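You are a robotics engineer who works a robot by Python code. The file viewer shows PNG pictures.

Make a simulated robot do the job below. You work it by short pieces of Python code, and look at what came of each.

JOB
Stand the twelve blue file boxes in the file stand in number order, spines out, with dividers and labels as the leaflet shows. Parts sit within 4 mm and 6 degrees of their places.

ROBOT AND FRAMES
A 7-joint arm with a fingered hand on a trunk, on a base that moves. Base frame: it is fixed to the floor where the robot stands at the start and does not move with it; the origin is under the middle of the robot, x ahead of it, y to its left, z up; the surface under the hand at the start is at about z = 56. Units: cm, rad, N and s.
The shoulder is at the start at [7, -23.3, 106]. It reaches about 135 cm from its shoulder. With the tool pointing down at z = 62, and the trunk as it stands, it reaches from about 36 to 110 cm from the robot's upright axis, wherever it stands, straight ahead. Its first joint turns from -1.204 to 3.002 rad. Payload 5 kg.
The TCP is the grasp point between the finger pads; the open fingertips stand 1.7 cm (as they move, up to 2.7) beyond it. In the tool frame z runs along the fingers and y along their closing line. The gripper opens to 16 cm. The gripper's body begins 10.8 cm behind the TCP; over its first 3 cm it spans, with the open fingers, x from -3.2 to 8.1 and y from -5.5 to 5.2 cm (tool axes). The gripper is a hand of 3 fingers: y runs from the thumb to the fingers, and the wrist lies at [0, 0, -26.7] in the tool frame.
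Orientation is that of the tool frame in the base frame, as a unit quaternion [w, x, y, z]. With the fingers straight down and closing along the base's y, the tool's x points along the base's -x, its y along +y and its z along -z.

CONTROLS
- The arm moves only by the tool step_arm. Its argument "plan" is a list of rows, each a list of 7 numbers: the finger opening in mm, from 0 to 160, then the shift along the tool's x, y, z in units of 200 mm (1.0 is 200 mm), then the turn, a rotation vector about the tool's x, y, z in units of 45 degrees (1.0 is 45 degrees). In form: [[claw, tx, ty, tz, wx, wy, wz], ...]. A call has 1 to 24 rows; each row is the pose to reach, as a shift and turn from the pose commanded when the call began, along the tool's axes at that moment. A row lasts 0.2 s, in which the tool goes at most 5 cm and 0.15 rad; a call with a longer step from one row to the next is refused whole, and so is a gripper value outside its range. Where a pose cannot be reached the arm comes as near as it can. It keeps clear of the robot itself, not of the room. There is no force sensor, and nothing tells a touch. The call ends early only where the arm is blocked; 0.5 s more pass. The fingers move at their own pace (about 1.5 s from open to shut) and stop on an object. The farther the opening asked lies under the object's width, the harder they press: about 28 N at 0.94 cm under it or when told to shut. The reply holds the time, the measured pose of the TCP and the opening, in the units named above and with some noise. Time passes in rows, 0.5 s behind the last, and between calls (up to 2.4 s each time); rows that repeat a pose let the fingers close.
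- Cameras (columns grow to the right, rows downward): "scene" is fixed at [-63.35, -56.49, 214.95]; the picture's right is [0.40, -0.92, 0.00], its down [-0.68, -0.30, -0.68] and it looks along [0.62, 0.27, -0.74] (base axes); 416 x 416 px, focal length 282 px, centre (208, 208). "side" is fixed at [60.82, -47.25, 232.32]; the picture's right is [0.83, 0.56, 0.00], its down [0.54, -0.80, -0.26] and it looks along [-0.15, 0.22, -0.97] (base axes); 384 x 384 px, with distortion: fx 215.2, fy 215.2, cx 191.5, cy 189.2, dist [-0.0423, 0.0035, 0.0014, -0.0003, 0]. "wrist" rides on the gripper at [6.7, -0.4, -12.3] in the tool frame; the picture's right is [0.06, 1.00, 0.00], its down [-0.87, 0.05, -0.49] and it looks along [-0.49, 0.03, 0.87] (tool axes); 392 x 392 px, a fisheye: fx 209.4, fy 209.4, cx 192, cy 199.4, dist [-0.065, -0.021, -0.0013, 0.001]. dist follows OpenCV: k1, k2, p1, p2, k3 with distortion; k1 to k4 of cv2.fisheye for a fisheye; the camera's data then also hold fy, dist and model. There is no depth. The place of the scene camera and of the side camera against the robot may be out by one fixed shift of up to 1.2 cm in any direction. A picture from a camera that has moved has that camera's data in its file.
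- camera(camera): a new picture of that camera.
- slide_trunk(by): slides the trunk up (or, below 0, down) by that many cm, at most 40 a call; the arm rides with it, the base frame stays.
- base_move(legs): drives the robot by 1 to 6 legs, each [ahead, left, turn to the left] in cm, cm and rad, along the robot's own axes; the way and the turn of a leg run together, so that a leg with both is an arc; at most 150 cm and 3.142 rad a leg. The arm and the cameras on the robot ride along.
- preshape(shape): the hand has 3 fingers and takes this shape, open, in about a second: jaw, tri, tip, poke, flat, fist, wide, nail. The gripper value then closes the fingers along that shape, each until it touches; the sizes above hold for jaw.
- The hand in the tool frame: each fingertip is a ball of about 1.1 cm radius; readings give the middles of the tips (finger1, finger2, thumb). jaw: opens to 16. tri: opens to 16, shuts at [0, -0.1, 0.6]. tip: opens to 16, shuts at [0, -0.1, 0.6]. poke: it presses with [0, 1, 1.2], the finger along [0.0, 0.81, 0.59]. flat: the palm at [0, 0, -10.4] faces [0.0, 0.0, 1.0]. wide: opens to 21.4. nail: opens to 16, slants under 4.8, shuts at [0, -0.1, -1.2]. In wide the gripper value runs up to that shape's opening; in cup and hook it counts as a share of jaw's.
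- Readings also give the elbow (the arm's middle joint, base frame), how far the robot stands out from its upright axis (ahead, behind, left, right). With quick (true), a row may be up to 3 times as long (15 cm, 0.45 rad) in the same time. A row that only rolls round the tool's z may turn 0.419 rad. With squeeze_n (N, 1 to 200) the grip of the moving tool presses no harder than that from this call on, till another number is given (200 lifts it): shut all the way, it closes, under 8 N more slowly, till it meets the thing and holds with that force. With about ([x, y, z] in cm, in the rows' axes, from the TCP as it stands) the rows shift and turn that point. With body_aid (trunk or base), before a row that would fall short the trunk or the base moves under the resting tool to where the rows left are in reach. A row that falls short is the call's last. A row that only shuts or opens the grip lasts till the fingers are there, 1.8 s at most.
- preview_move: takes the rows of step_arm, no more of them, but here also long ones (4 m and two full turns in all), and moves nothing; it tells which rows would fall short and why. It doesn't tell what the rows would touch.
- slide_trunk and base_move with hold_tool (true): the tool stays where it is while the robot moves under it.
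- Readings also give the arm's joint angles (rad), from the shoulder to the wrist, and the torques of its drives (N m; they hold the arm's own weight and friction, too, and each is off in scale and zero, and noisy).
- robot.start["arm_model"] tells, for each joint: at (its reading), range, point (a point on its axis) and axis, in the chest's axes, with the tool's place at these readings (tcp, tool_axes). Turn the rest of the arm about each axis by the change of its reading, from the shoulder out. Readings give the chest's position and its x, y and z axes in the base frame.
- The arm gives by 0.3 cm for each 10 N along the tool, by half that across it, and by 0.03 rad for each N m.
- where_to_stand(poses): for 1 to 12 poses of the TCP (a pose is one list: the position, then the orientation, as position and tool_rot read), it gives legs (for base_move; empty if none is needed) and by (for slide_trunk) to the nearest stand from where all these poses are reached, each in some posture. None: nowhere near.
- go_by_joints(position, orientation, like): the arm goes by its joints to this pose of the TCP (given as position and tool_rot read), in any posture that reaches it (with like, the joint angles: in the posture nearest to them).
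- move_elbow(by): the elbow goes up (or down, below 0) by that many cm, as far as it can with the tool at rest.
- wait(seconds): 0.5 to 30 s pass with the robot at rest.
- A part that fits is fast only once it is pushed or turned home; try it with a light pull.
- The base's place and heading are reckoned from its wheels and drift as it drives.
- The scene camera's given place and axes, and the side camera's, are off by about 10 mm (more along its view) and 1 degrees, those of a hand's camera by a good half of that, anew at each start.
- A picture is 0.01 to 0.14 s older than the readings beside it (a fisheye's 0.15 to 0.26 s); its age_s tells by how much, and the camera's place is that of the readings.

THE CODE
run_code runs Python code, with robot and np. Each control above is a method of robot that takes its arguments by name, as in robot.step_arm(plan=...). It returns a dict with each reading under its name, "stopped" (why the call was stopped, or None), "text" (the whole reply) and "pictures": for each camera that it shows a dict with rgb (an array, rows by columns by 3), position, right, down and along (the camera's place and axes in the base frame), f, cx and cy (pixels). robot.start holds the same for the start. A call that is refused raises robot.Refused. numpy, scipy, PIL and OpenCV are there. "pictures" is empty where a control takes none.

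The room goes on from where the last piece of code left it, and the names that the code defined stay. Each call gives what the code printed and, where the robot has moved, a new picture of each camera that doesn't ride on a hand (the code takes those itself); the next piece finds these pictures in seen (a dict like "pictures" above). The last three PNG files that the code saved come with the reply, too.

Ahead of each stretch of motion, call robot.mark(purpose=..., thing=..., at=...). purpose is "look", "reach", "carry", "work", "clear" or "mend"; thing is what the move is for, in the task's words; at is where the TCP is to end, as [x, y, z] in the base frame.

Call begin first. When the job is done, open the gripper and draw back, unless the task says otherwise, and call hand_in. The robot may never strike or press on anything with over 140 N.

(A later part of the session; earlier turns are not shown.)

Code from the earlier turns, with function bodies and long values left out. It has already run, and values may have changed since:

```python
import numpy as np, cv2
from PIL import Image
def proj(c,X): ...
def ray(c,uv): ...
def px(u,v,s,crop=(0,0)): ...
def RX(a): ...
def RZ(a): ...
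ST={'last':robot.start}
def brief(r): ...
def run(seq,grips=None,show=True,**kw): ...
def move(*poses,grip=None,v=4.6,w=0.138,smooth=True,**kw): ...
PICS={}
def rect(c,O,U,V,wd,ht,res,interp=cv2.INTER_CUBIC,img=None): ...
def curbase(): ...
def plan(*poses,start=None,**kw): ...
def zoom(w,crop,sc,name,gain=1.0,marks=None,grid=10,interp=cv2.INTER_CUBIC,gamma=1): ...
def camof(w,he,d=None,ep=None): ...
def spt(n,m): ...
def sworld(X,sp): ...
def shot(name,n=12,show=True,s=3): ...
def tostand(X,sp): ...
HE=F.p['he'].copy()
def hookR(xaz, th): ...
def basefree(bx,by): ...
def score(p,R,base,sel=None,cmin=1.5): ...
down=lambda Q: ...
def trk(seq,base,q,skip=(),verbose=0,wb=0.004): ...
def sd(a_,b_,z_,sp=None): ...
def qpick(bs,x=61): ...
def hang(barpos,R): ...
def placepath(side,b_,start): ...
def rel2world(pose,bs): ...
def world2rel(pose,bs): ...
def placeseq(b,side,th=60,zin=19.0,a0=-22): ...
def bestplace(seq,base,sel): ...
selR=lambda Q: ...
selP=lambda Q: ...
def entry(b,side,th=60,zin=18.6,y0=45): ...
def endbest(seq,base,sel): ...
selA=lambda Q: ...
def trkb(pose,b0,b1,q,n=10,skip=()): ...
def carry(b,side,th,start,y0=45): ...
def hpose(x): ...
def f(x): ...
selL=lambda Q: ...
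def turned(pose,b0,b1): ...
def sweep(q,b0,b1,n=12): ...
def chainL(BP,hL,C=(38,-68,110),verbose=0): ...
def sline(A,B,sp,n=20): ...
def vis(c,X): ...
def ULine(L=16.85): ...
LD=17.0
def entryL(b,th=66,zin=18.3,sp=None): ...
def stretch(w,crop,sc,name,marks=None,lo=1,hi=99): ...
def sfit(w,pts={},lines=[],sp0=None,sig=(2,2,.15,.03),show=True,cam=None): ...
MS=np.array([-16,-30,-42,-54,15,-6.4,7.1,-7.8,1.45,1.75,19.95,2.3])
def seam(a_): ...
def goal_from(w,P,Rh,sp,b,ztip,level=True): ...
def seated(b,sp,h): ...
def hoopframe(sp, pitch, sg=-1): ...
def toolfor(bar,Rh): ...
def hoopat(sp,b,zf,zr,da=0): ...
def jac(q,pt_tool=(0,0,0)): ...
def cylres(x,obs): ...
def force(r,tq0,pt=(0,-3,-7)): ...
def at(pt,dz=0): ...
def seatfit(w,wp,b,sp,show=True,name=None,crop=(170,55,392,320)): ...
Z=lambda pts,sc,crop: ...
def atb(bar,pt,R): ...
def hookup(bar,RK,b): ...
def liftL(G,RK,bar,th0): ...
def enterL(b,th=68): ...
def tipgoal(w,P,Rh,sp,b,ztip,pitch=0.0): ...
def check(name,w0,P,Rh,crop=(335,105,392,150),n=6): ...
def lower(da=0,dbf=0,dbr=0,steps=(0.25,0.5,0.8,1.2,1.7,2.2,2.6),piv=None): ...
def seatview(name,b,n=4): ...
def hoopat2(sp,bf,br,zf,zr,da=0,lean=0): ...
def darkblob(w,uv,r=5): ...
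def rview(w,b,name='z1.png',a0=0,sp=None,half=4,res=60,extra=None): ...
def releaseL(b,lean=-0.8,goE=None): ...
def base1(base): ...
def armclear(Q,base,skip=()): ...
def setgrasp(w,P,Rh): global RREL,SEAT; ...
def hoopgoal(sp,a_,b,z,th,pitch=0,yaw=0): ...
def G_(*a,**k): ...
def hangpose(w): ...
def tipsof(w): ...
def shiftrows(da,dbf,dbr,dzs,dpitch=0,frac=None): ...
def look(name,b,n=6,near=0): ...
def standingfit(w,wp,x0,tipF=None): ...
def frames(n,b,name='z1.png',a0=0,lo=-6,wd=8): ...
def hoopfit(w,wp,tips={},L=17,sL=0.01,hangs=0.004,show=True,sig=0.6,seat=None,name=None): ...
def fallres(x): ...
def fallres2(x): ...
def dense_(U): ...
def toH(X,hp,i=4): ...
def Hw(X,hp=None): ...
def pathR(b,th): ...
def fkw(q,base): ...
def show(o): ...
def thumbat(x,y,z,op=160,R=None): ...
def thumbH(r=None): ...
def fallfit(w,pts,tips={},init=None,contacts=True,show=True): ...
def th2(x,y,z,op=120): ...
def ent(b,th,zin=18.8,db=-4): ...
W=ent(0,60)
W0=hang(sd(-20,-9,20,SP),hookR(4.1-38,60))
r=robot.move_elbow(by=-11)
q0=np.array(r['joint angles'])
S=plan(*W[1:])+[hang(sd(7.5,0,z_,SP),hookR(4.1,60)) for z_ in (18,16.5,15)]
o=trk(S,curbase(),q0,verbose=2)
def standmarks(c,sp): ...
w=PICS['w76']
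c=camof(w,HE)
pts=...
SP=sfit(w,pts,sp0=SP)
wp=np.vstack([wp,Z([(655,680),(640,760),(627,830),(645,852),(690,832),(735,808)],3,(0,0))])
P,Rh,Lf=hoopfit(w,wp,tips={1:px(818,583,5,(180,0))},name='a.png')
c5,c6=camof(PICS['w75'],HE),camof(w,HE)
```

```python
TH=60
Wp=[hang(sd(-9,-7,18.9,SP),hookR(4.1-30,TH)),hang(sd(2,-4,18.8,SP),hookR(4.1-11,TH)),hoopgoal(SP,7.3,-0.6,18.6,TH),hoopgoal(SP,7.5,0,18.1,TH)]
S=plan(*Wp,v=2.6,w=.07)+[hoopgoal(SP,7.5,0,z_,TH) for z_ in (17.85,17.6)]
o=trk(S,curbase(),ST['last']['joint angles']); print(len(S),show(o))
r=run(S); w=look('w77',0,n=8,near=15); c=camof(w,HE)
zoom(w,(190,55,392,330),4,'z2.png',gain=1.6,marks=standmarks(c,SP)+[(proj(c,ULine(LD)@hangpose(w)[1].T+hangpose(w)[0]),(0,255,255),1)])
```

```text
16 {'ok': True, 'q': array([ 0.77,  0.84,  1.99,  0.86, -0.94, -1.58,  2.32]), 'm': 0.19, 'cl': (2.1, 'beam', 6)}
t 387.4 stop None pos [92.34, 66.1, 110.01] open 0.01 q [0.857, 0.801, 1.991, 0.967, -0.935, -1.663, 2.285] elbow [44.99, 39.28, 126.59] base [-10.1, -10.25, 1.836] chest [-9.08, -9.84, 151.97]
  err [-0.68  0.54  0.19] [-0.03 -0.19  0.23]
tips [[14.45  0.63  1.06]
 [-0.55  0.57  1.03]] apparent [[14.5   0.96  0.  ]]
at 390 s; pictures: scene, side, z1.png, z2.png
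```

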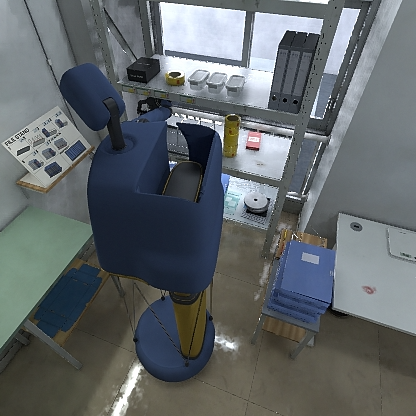

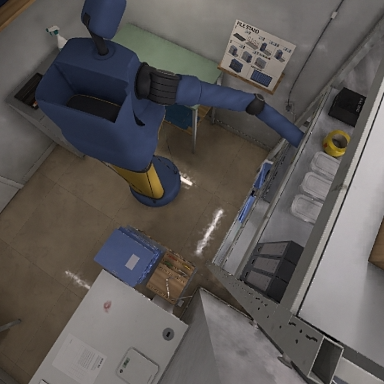

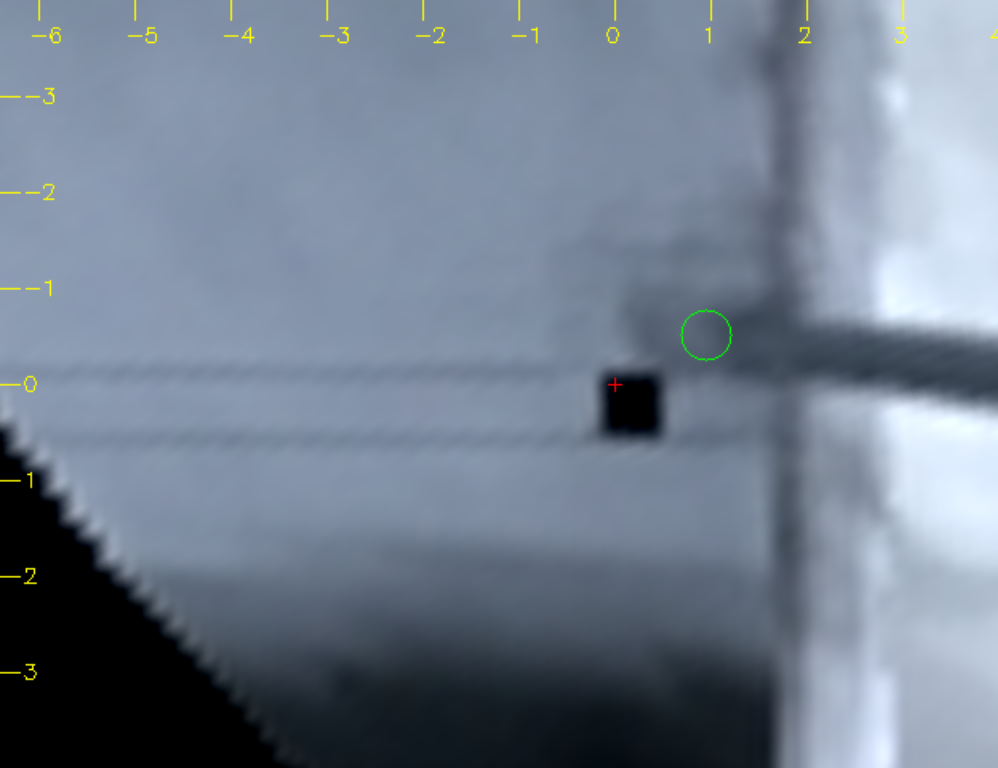

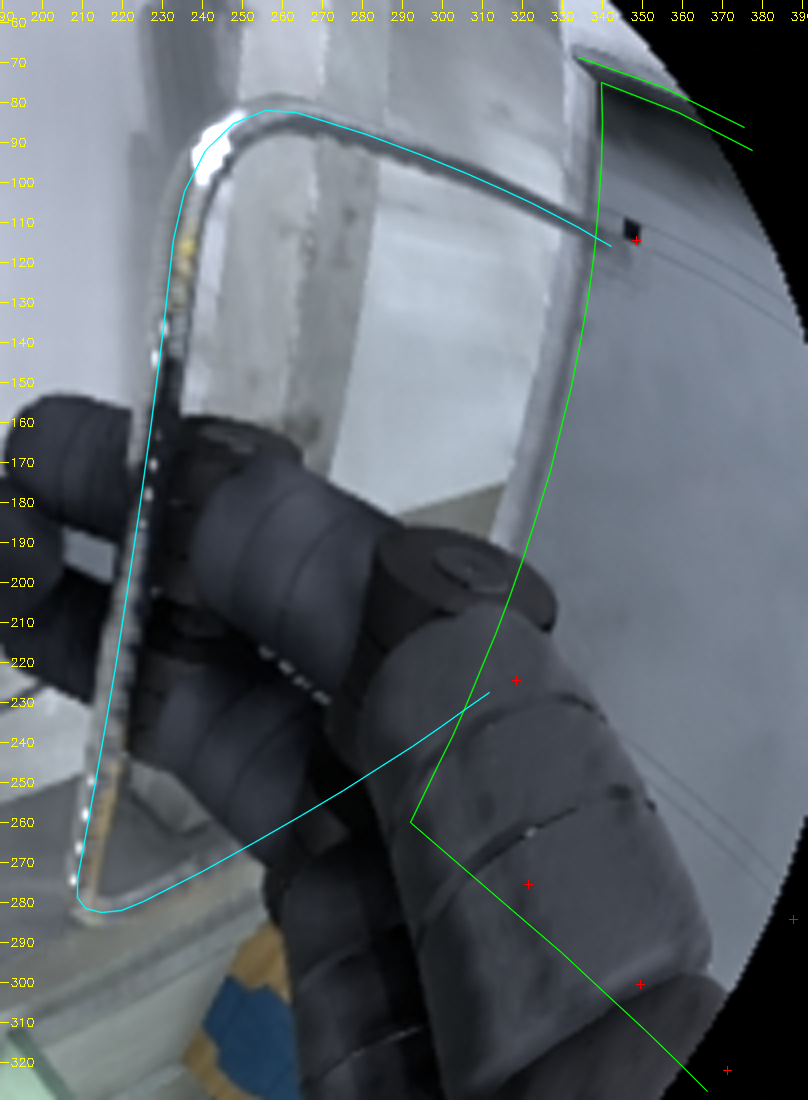

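```python
w=PICS['w77']; c=camof(w,HE); A=RZ(SP[3]); O=sworld([-4,-9,0],SP)
im=rect(dict(c,rgb=w['rgb']),O,A[:,1],A[:,0],13,25,40); m=im.mean(2)>15; lo,hi=np.percentile(im[m],[3,90]); im=np.clip((im-lo)/(hi-lo)*255,0,255).astype(np.uint8).copy()
for a_ in (0,15): cv2.drawMarker(im,(int(9*40),int((a_+4)*40)),(255,0,0),cv2.MARKER_CROSS,9,1); cv2.line(im,(0,int((a_+4)*40)),(20,int((a_+4)*40)),(255,255,0),1)
cv2.line(im,(int(10.45*40),0),(int(10.45*40),1000),(0,255,0),1)
Image.fromarray(im).save('a.png')
```

```text
at 390 s; pictures: a.png
```

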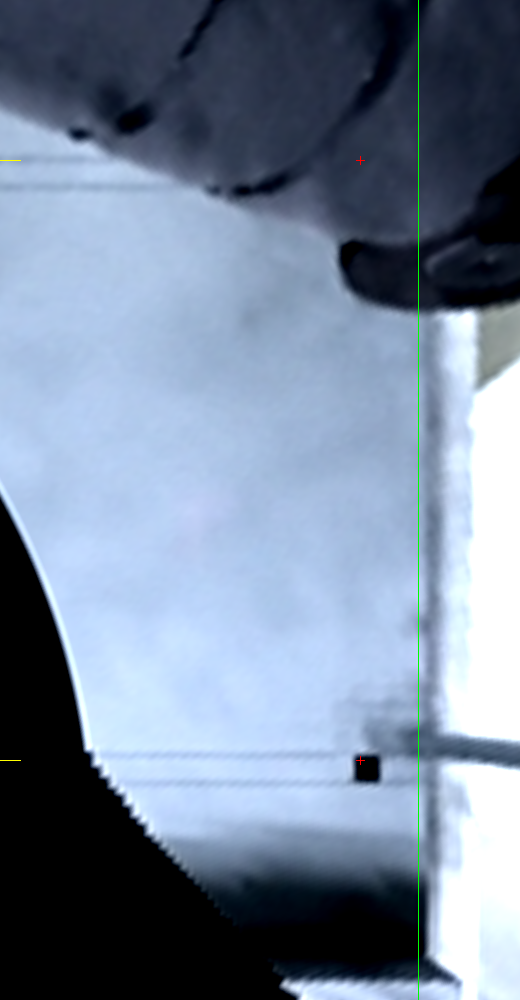

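```python
def R2uv(pts,c,a0,b0,res): return proj(c,sworld([[a0+v/res,b0+u/res,0] for u,v in pts],SP))
rr=lambda pts:R2uv(pts,c,-4,-9,40)
sp=sfit(w,{'hB0':darkblob(w,rr([(367,768)])[0],4)},lines=[(seam(-0.35),rr([(10,159),(70,159)])),(seam(0.35),rr([(10,187),(90,187),(170,188)])),(seam(14.65),rr([(110,754),(220,754),(330,755)])),(seam(15.35),rr([(130,783),(230,783),(330,783)])),(([-8,1.45,0],[20,1.45,0]),rr([(425,340),(425,500),(425,660),(425,850)]))],sp0=SP,sig=(2,2,.2,.01))
SP=sp
wp=Z([(585,232),(540,208),(450,166),(370,133),(300,114),(250,116),(205,150),(185,210),(170,310),(156,420),(144,520),(128,630),(112,740),(95,850),(88,900),(105,910),(150,890),(190,870)],4,(190,55))
P,Rh,Lf=hoopfit(w,wp,name='a.png'); setgrasp(w,P,Rh); print(tostand(tipsof(w),SP))
frames(9,0,a0=15,lo=-3,wd=7)
```

```text
sp [85.778, 63.082, 92.014, 0.072] dx [0.232, 0.242, -0.155, 0.001] sd [0.136, 0.059, 0.084, 0.006] res [ 0.  -0.1 -0.  -0.  -0.1 -0.1 -0.4  0.3  0.3 -0.  -0.1 -0.1 -0.1 -0.  -0.   0.   0. ]
seat [-0.12  1.27 -1.67] L 17.00 rot [ 0.15 -0.08  0.08] rms 1.13 tips [14.24  0.61  0.72 -0.76  0.41  0.69] sd [0.06 0.09 0.06 0.06 0.07 0.04]
[[14.24  0.57  1.  ]
 [-0.75  0.37  0.97]]
at 395 s; pictures: a.png, z1.png
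```

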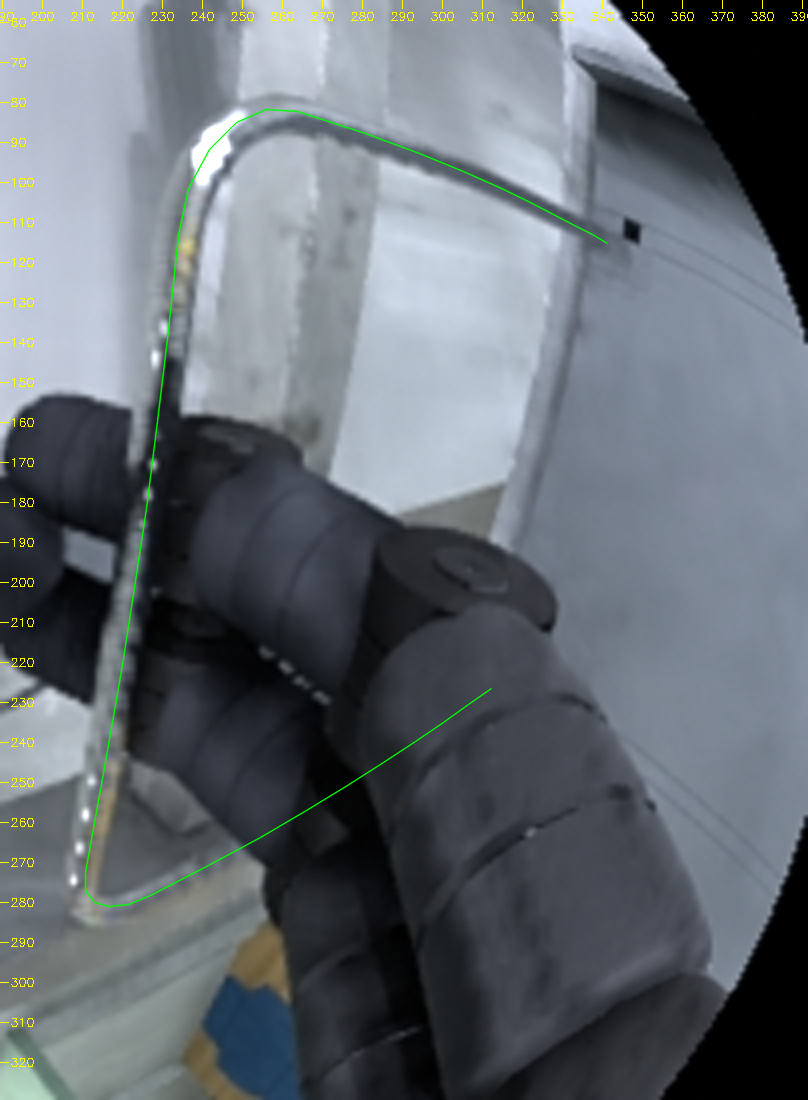

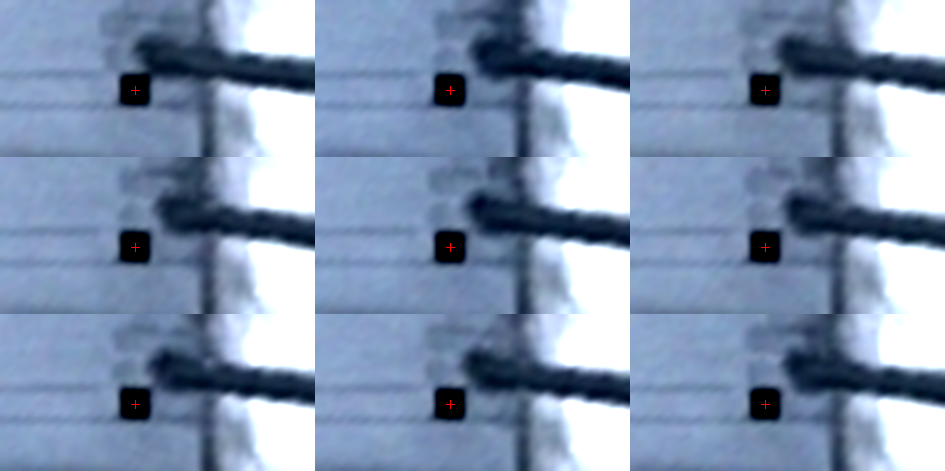

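```python
r=run(shiftrows(0.77,-0.05,-0.17,[0.05,0.15,0.3,0.42],frac=[.3,.65,.9,1])); w=look('w78',0,n=6,near=15); frames(6,0,a0=15,lo=-3,wd=7,name='a.png')
```

```text
t 397.9 stop None pos [93.2, 65.85, 109.54] open 0.01 q [0.834, 0.812, 1.99, 0.944, -0.916, -1.639, 2.279] elbow [45.71, 38.56, 126.37] base [-10.1, -10.24, 1.836] chest [-9.07, -9.85, 151.97]
  err [-0.61  0.34  0.14] [-0.2   0.09  0.19]
tips [[14.96  0.17  0.56]
 [-0.04  0.1   0.59]] apparent [[14.99  0.35  0.  ]]
at 403 s; pictures: scene, side, z1.png, z2.png, a.png
```

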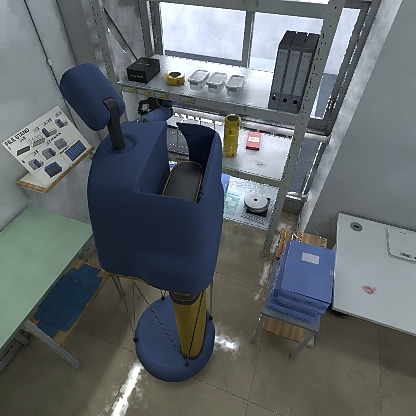

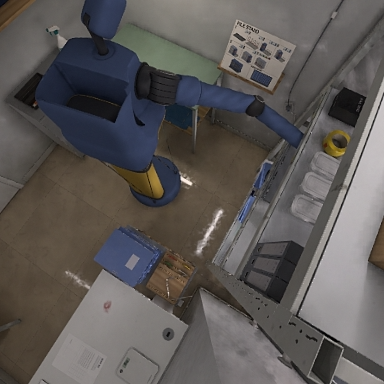

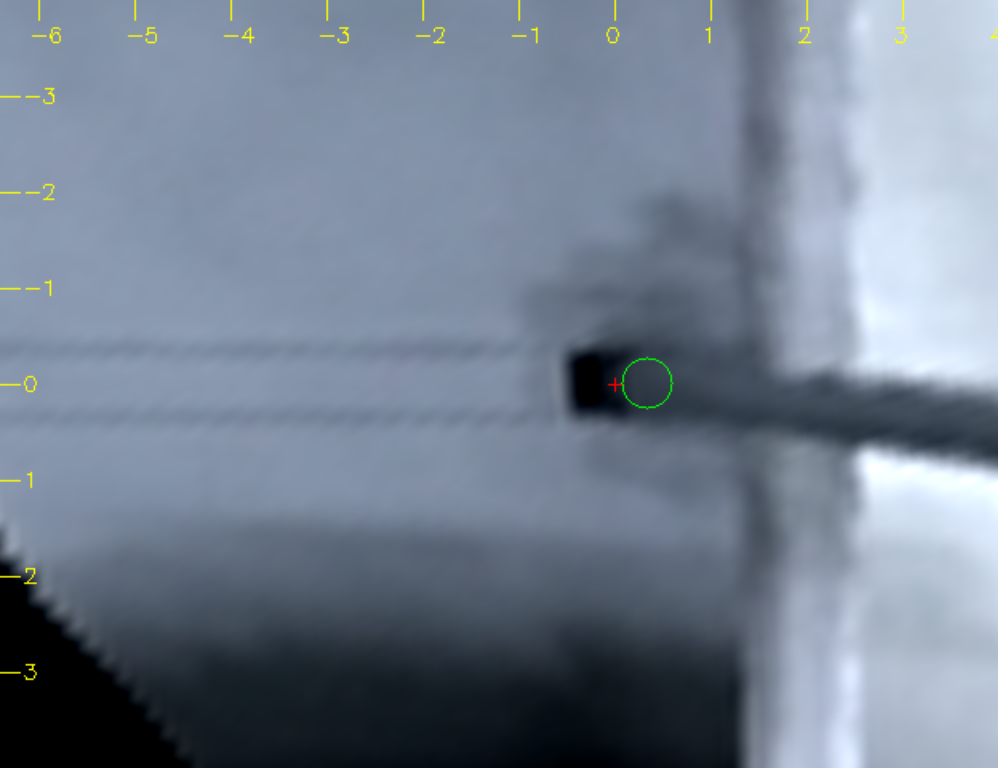

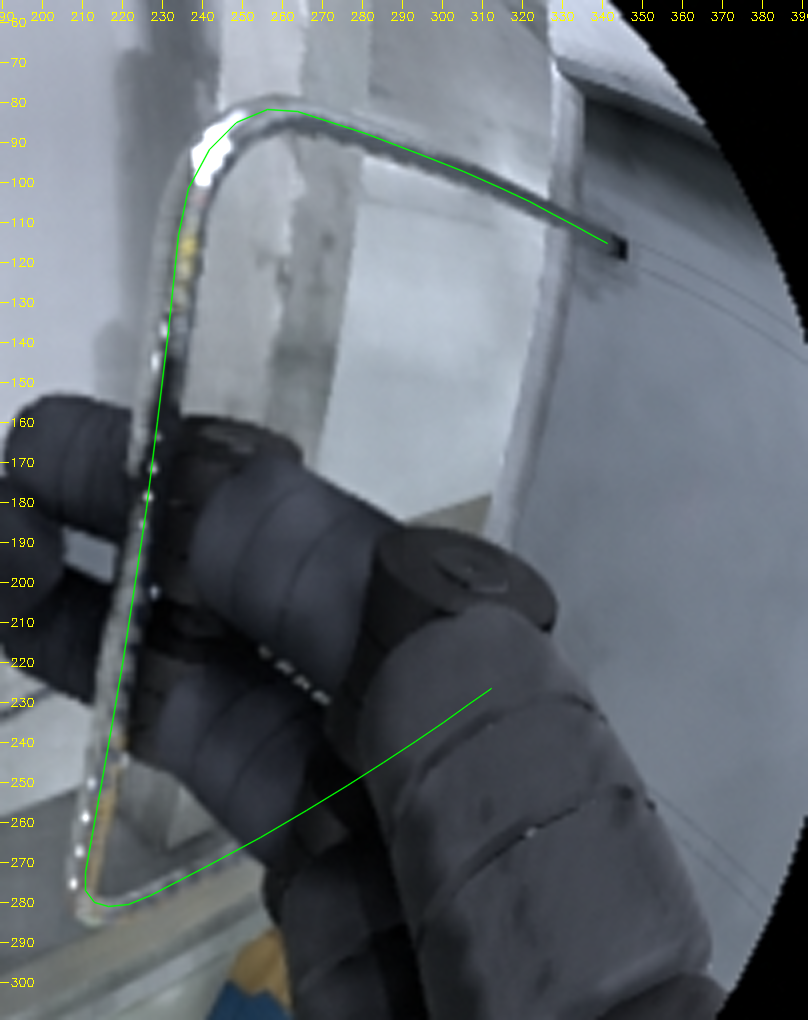

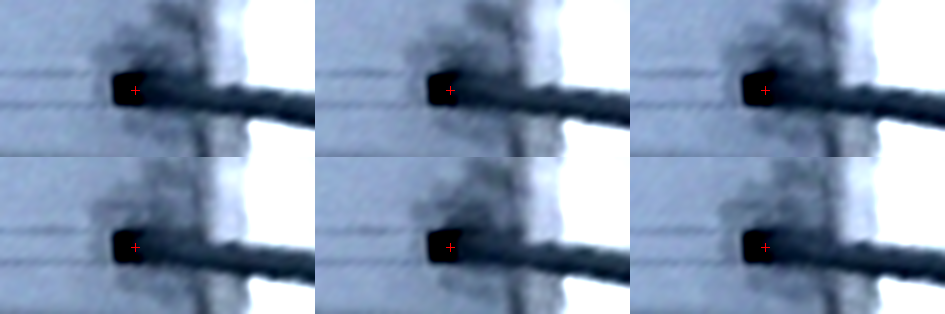

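```python
r=run(shiftrows(0.03,-0.2,-0.24,[0.02,0.06,0.12,0.2,0.35,0.55,0.8],frac=[.25,.55,.85,1,1,1,1])); w=look('w79',0,n=6,near=15)
```

```text
t 406.3 stop None pos [93.25, 65.6, 108.82] open 0.01 q [0.824, 0.808, 2.0, 0.941, -0.913, -1.632, 2.269] elbow [45.56, 38.27, 126.18] base [-10.1, -10.24, 1.836] chest [-9.1, -9.87, 151.97]
  err [-0.61  0.31  0.22] [-0.2   0.09  0.35]
tips [[14.88 -0.06 -0.19]
 [-0.12 -0.13 -0.15]] apparent [[14.87 -0.12  0.  ]]
at 407 s; pictures: scene, side, z1.png, z2.png
```

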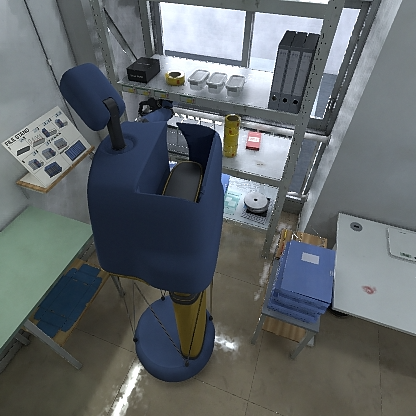

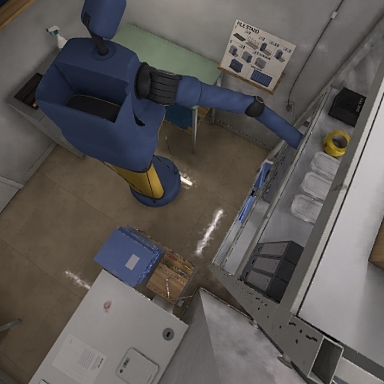

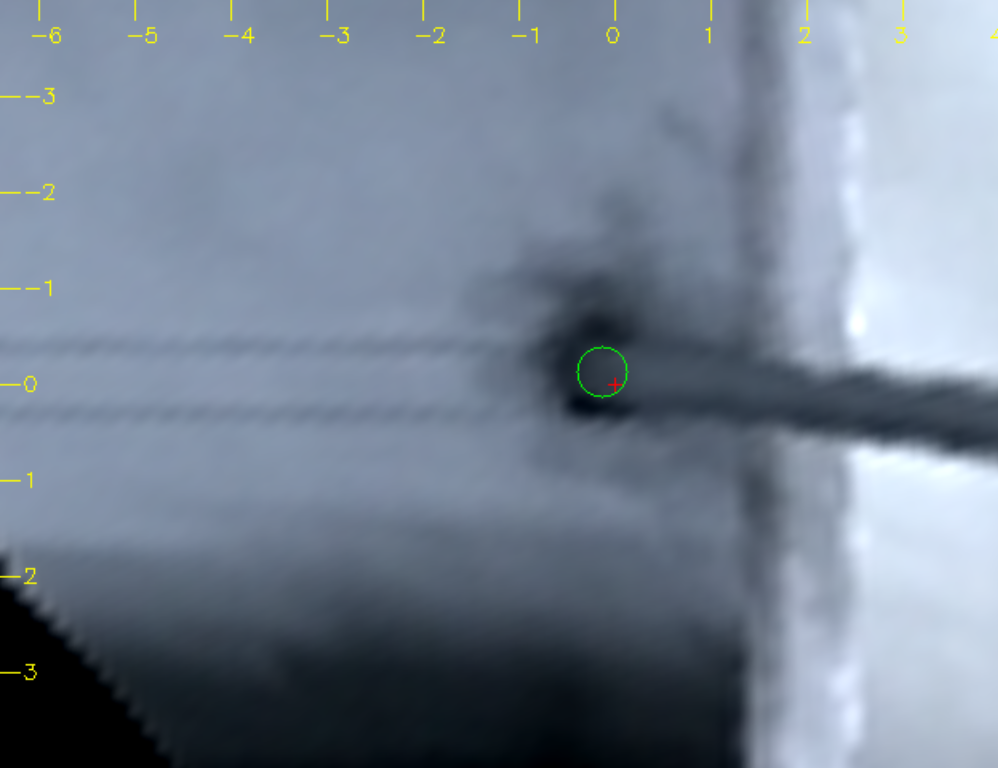

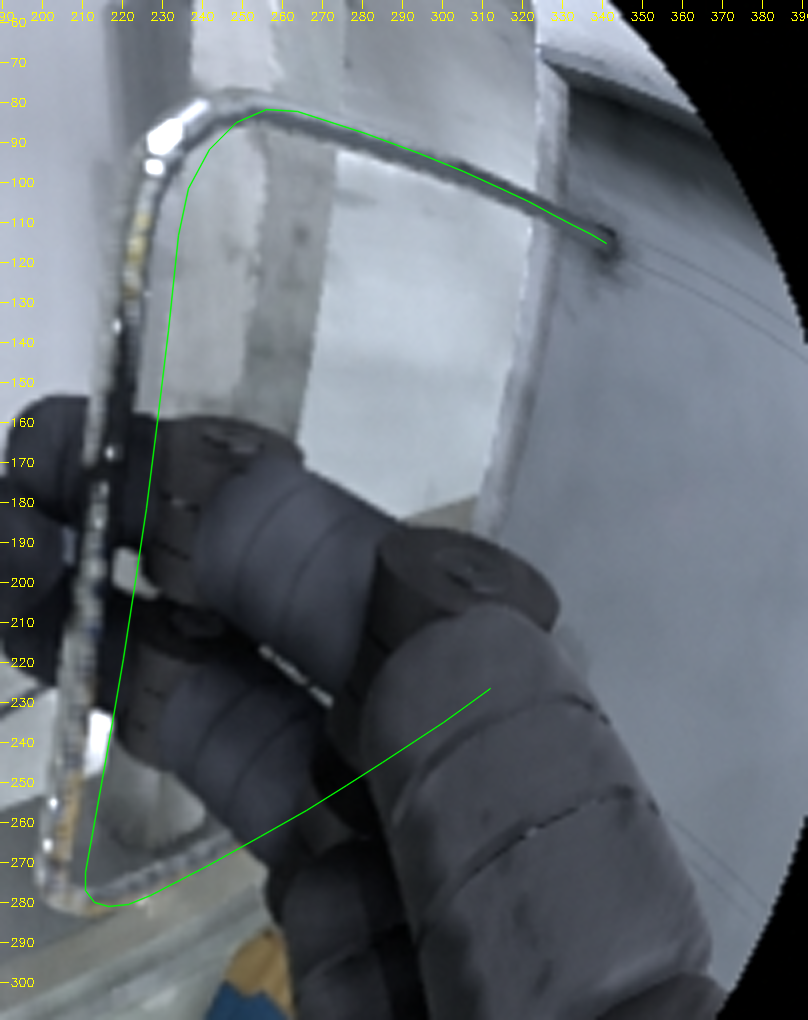

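```python
w=shot('w80',n=20,show=False); c=camof(w,HE); A=RZ(SP[3])
im=rect(dict(c,rgb=w['rgb']),sworld([13,-2.5,0],SP),A[:,1],A[:,0],6,4,160); im=np.clip((im-im.min())/(np.percentile(im,75)-im.min())*230,0,255).astype(np.uint8).copy()
cv2.drawMarker(im,(400,320),(255,0,0),cv2.MARKER_CROSS,15,1); Image.fromarray(im).save('a.png')
wp=Z([(585,228),(540,207),(450,170),(370,139),(290,116),(225,106),(180,120),(152,160),(136,250),(122,350),(108,460),(94,570),(80,690),(66,800),(58,870),(75,897),(120,885),(170,858)],4,(190,55))
x,L=standingfit(w,wp,[7.4,-0.1,0,0.02])
```

```text
[7.43 0.64] [-0.49 -1.25] rms 0.7779237792149395 tips [[-0.07  0.7   0.28]
 [14.93  0.57  0.28]] bar [[ 7.43  0.27 17.  ]] in tool [[-4.38  0.69 -1.52]
 [ 4.17  0.72 -1.62]]
at 407 s; pictures: a.png, z2.png
```

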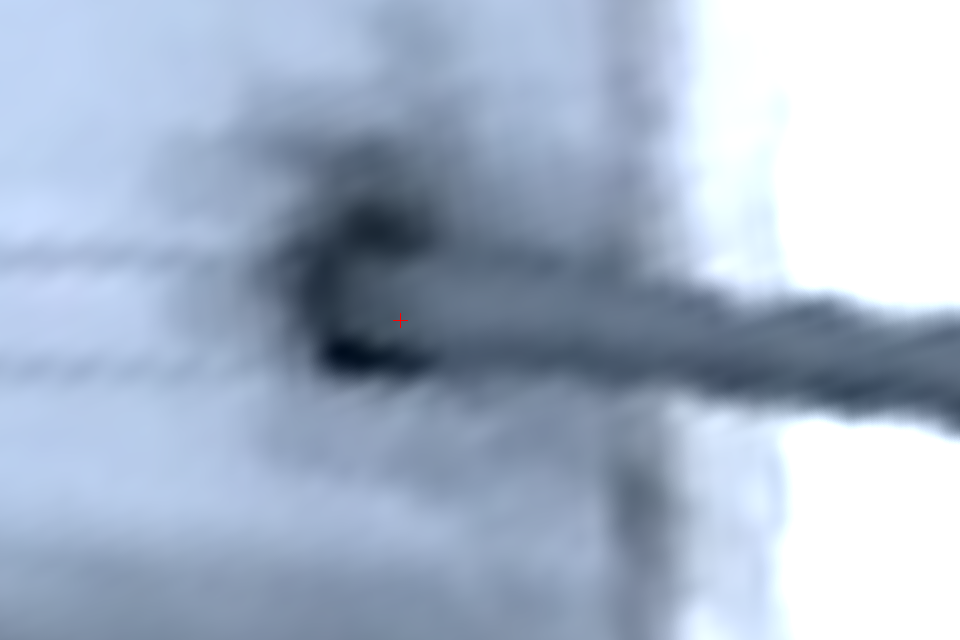

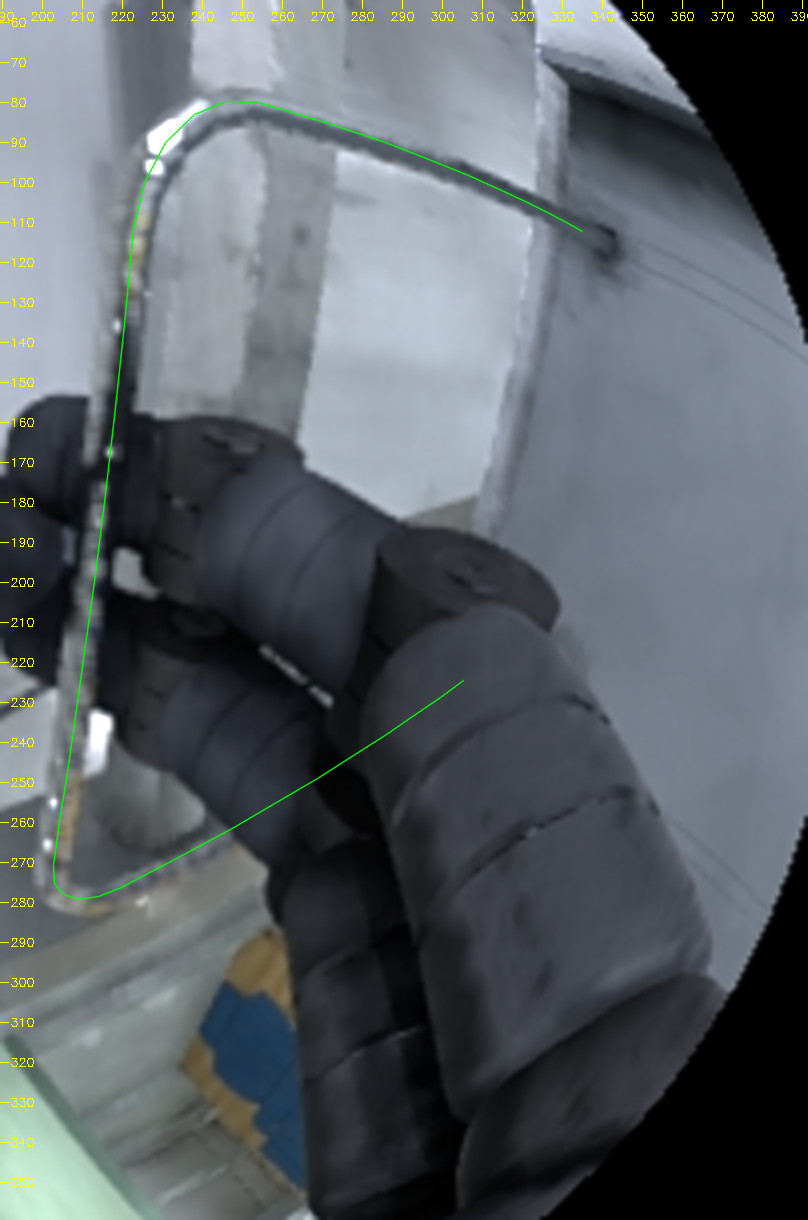

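```python
c=camof(w,HE); A=RZ(SP[3])
ims=[]
im=rect(dict(c,rgb=w['rgb']),sworld([-1.5,-1.5,17.0],SP),A[:,1],A[:,0],3.6,18,65); im=(255*np.clip(im/255*1.3,0,1)**.7).astype(np.uint8).copy()
for k in (-1,-.5,0,.5,1,1.5): 
    for y0 in range(0,1170,130): cv2.line(im,(int((k+1.5)*65),y0),(int((k+1.5)*65),y0+12),(255,255,0) if k else (255,0,0),1)
ims.append(im)
im=rect(dict(c,rgb=w['rgb']),sworld([1,-1,0],SP),A[:,1],A[:,0],4.5,18,65); im=np.clip((im-40)*2.2,0,255).astype(np.uint8).copy()
for k in (0,1,1.45,2): 
    for y0 in range(0,1170,130): cv2.line(im,(int((k+1)*65),y0),(int((k+1)*65),y0+12),(255,255,0) if k else (255,0,0),1)
ims.append(im); Image.fromarray(np.hstack(ims)).save('a.png')
```

```text
at 407 s; pictures: a.png
```

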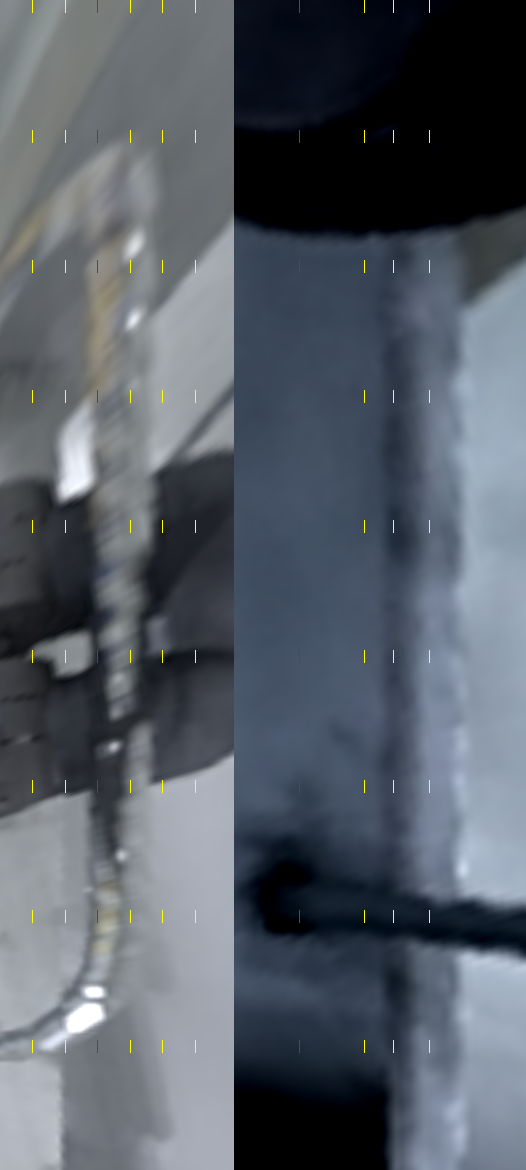

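```python
r=run(shiftrows(0.13,0.02,0.02,[-0.25,-0.5,-0.75,-0.95,-0.95,-0.8,-0.65],frac=[0,0,.3,.8,1,1,1])); w=look('w81',0,n=6,near=15); frames(6,0,a0=15,lo=-3,wd=7,name='a.png')
```

```text
t 408.3 stop None pos [93.35, 65.68, 109.51] open 0.01 q [0.833, 0.815, 1.991, 0.942, -0.904, -1.639, 2.267] elbow [45.66, 38.39, 126.75] base [-10.1, -10.24, 1.836] chest [-9.07, -9.85, 151.97]
  err [-0.64  0.36  0.26] [-0.2   0.09  0.35]
tips [[15.12 -0.01  0.55]
 [ 0.12 -0.09  0.58]] apparent [[15.15  0.17  0.  ]]
at 413 s; pictures: scene, side, z1.png, z2.png, a.png
```

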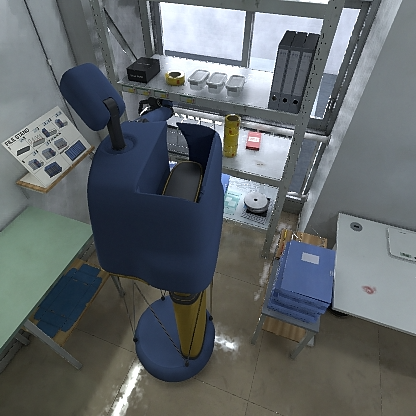

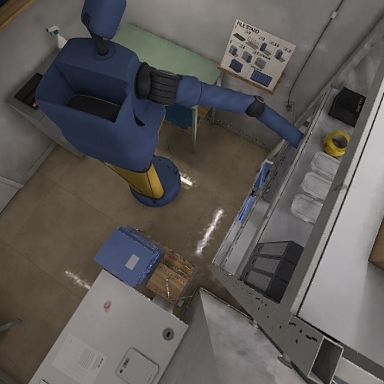

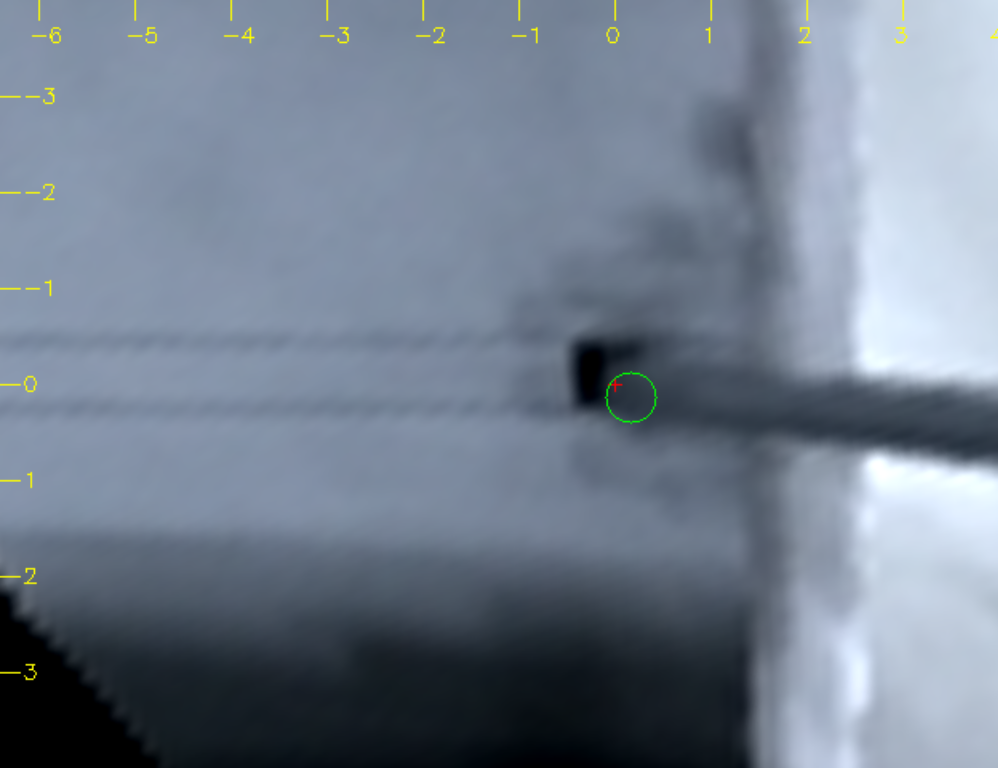

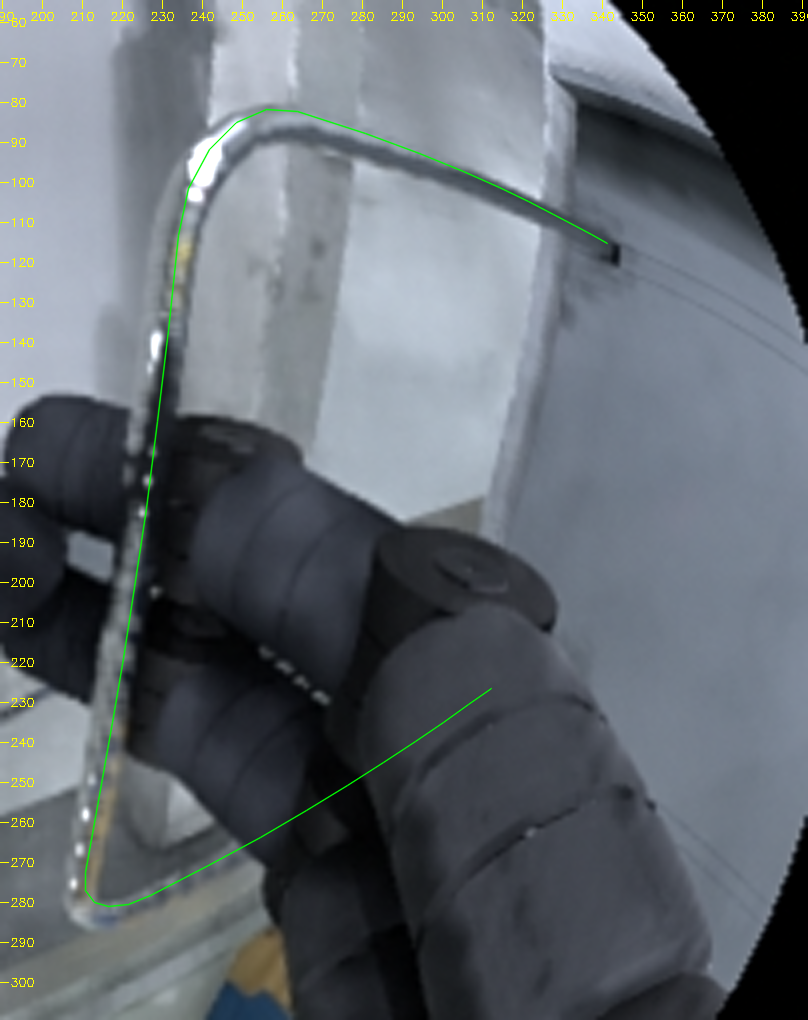

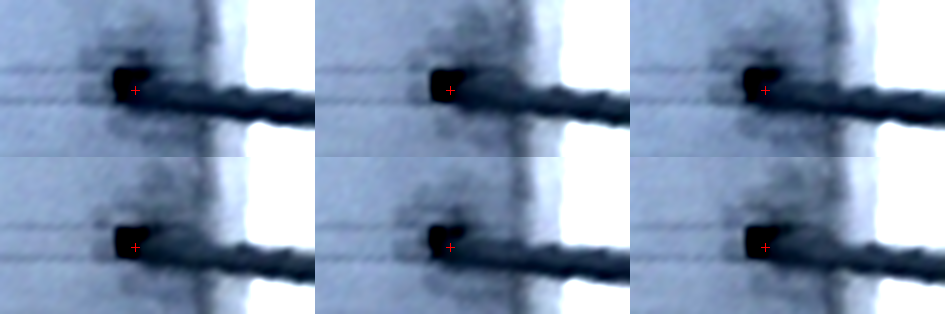

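```python
frames(12,0,a0=15,lo=-3,wd=7,name='a.png')
r=run(shiftrows(-0.08,-0.03,-0.03,[0.05,0.12,0.2,0.3,0.42,0.58,0.8],frac=[.4,.8,1,1,1,1,1])); w=look('w82',0,n=8,near=15)
```

```text
t 421.3 stop None pos [93.27, 65.64, 108.72] open 0.01 q [0.819, 0.81, 2.0, 0.935, -0.899, -1.627, 2.257] elbow [45.66, 38.1, 126.11] base [-10.1, -10.24, 1.836] chest [-9.07, -9.85, 151.97]
  err [-0.64  0.36  0.27] [-0.2   0.05  0.19]
tips [[15.03 -0.15 -0.38]
 [ 0.03 -0.2  -0.35]] apparent [[15.01 -0.27  0.  ]]
at 424 s; pictures: scene, side, a.png, z1.png, z2.png
```

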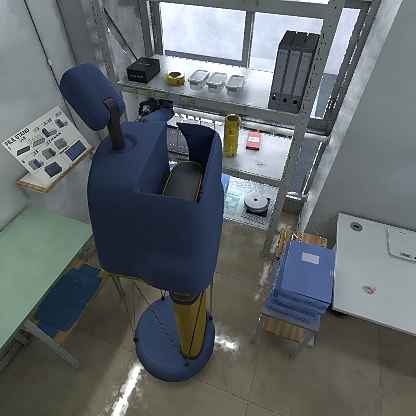

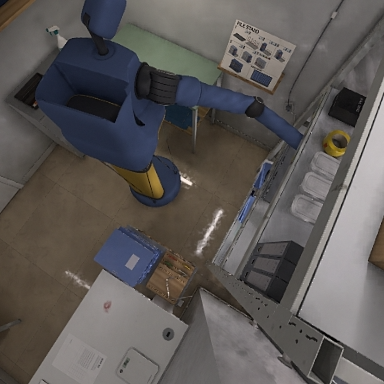

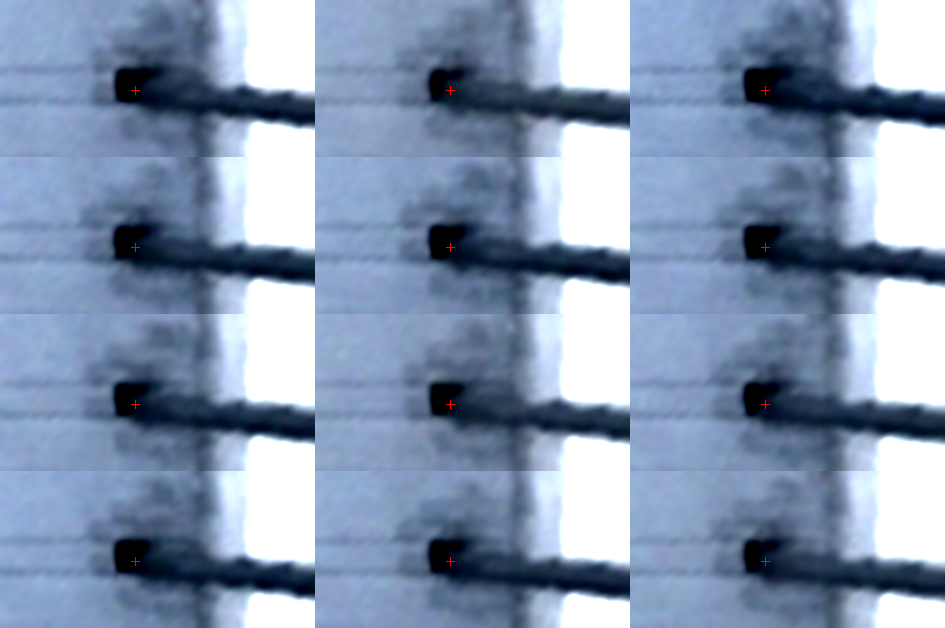

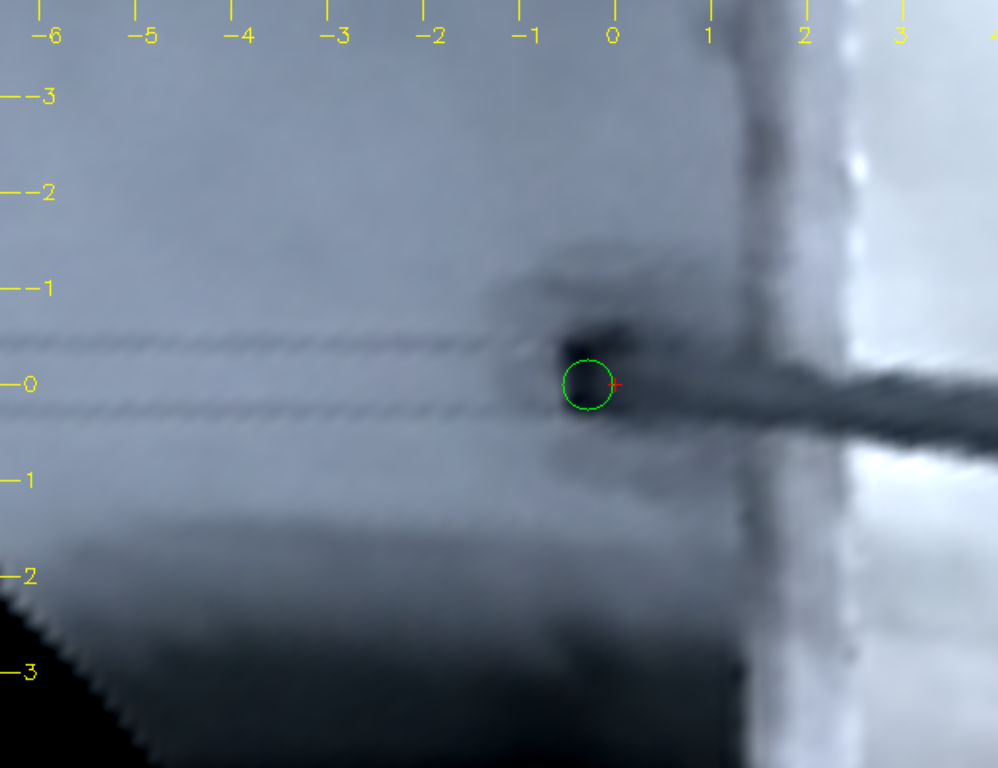

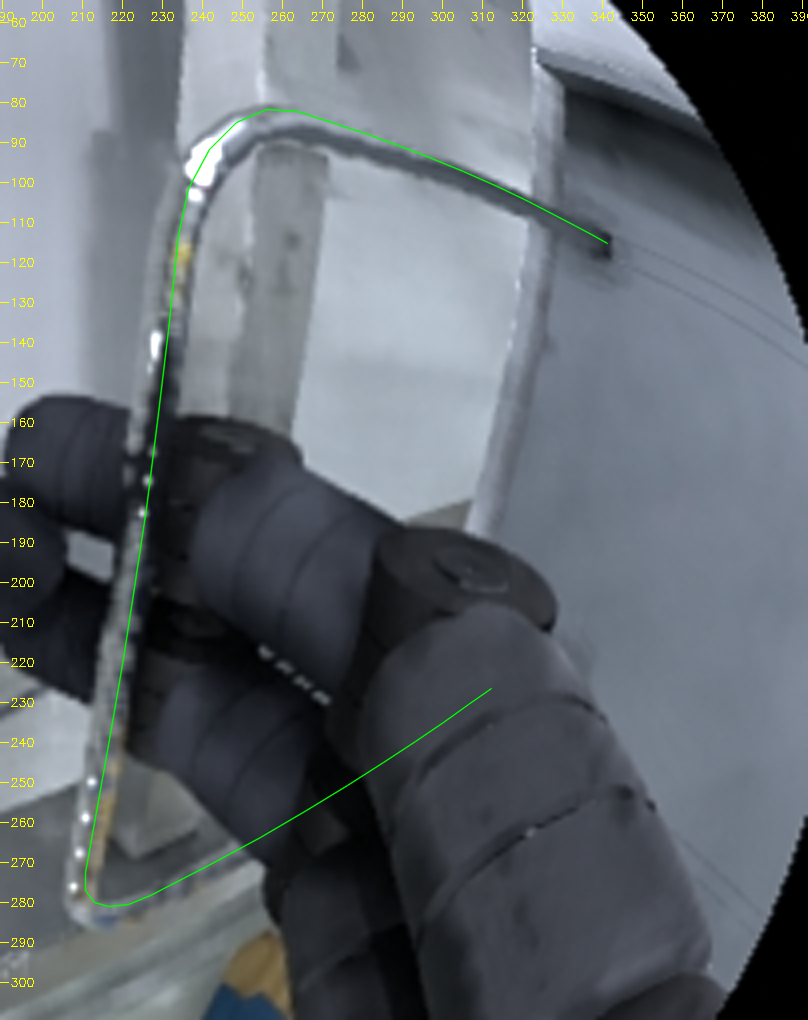

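```python
p0,R0=ST['cmd']; bd=RZ(SP[3])[:,1]
r=run([(p0+[0,0,-z_]+bd*b_,R0) for z_,b_ in ((0.3,0),(0.6,-0.1),(0.8,-0.35),(0.9,-0.7),(1.4,-0.8))]); w=shot('w83',n=8,show=False); c=camof(w,HE)
print(tostand(hangpose(w)[0],SP))
def leaned(b,deg,h=15.5): return sworld((ULine(LD)+[0,0,h+0.7])@RX(np.radians(-deg)).T+[7.5,b,-0.7],SP)
zoom(w,(170,55,392,330),4,'a.png',gain=1.6,marks=[(proj(c,leaned(-0.15,-3)),(0,255,0),1),(proj(c,leaned(-0.15,0)),(255,0,0),1)])
```

```text
t 427.3 stop None pos [93.36, 64.68, 107.25] open 0.01 q [0.799, 0.81, 2.023, 0.929, -0.894, -1.623, 2.238] elbow [45.65, 37.95, 125.34] base [-10.1, -10.24, 1.836] chest [-9.09, -9.87, 151.97]
  err [-0.61  0.19  0.2 ] [-0.2   0.09  0.35]
[[ 7.58 -1.02 15.03]]
at 427 s; pictures: scene, side, a.png
```

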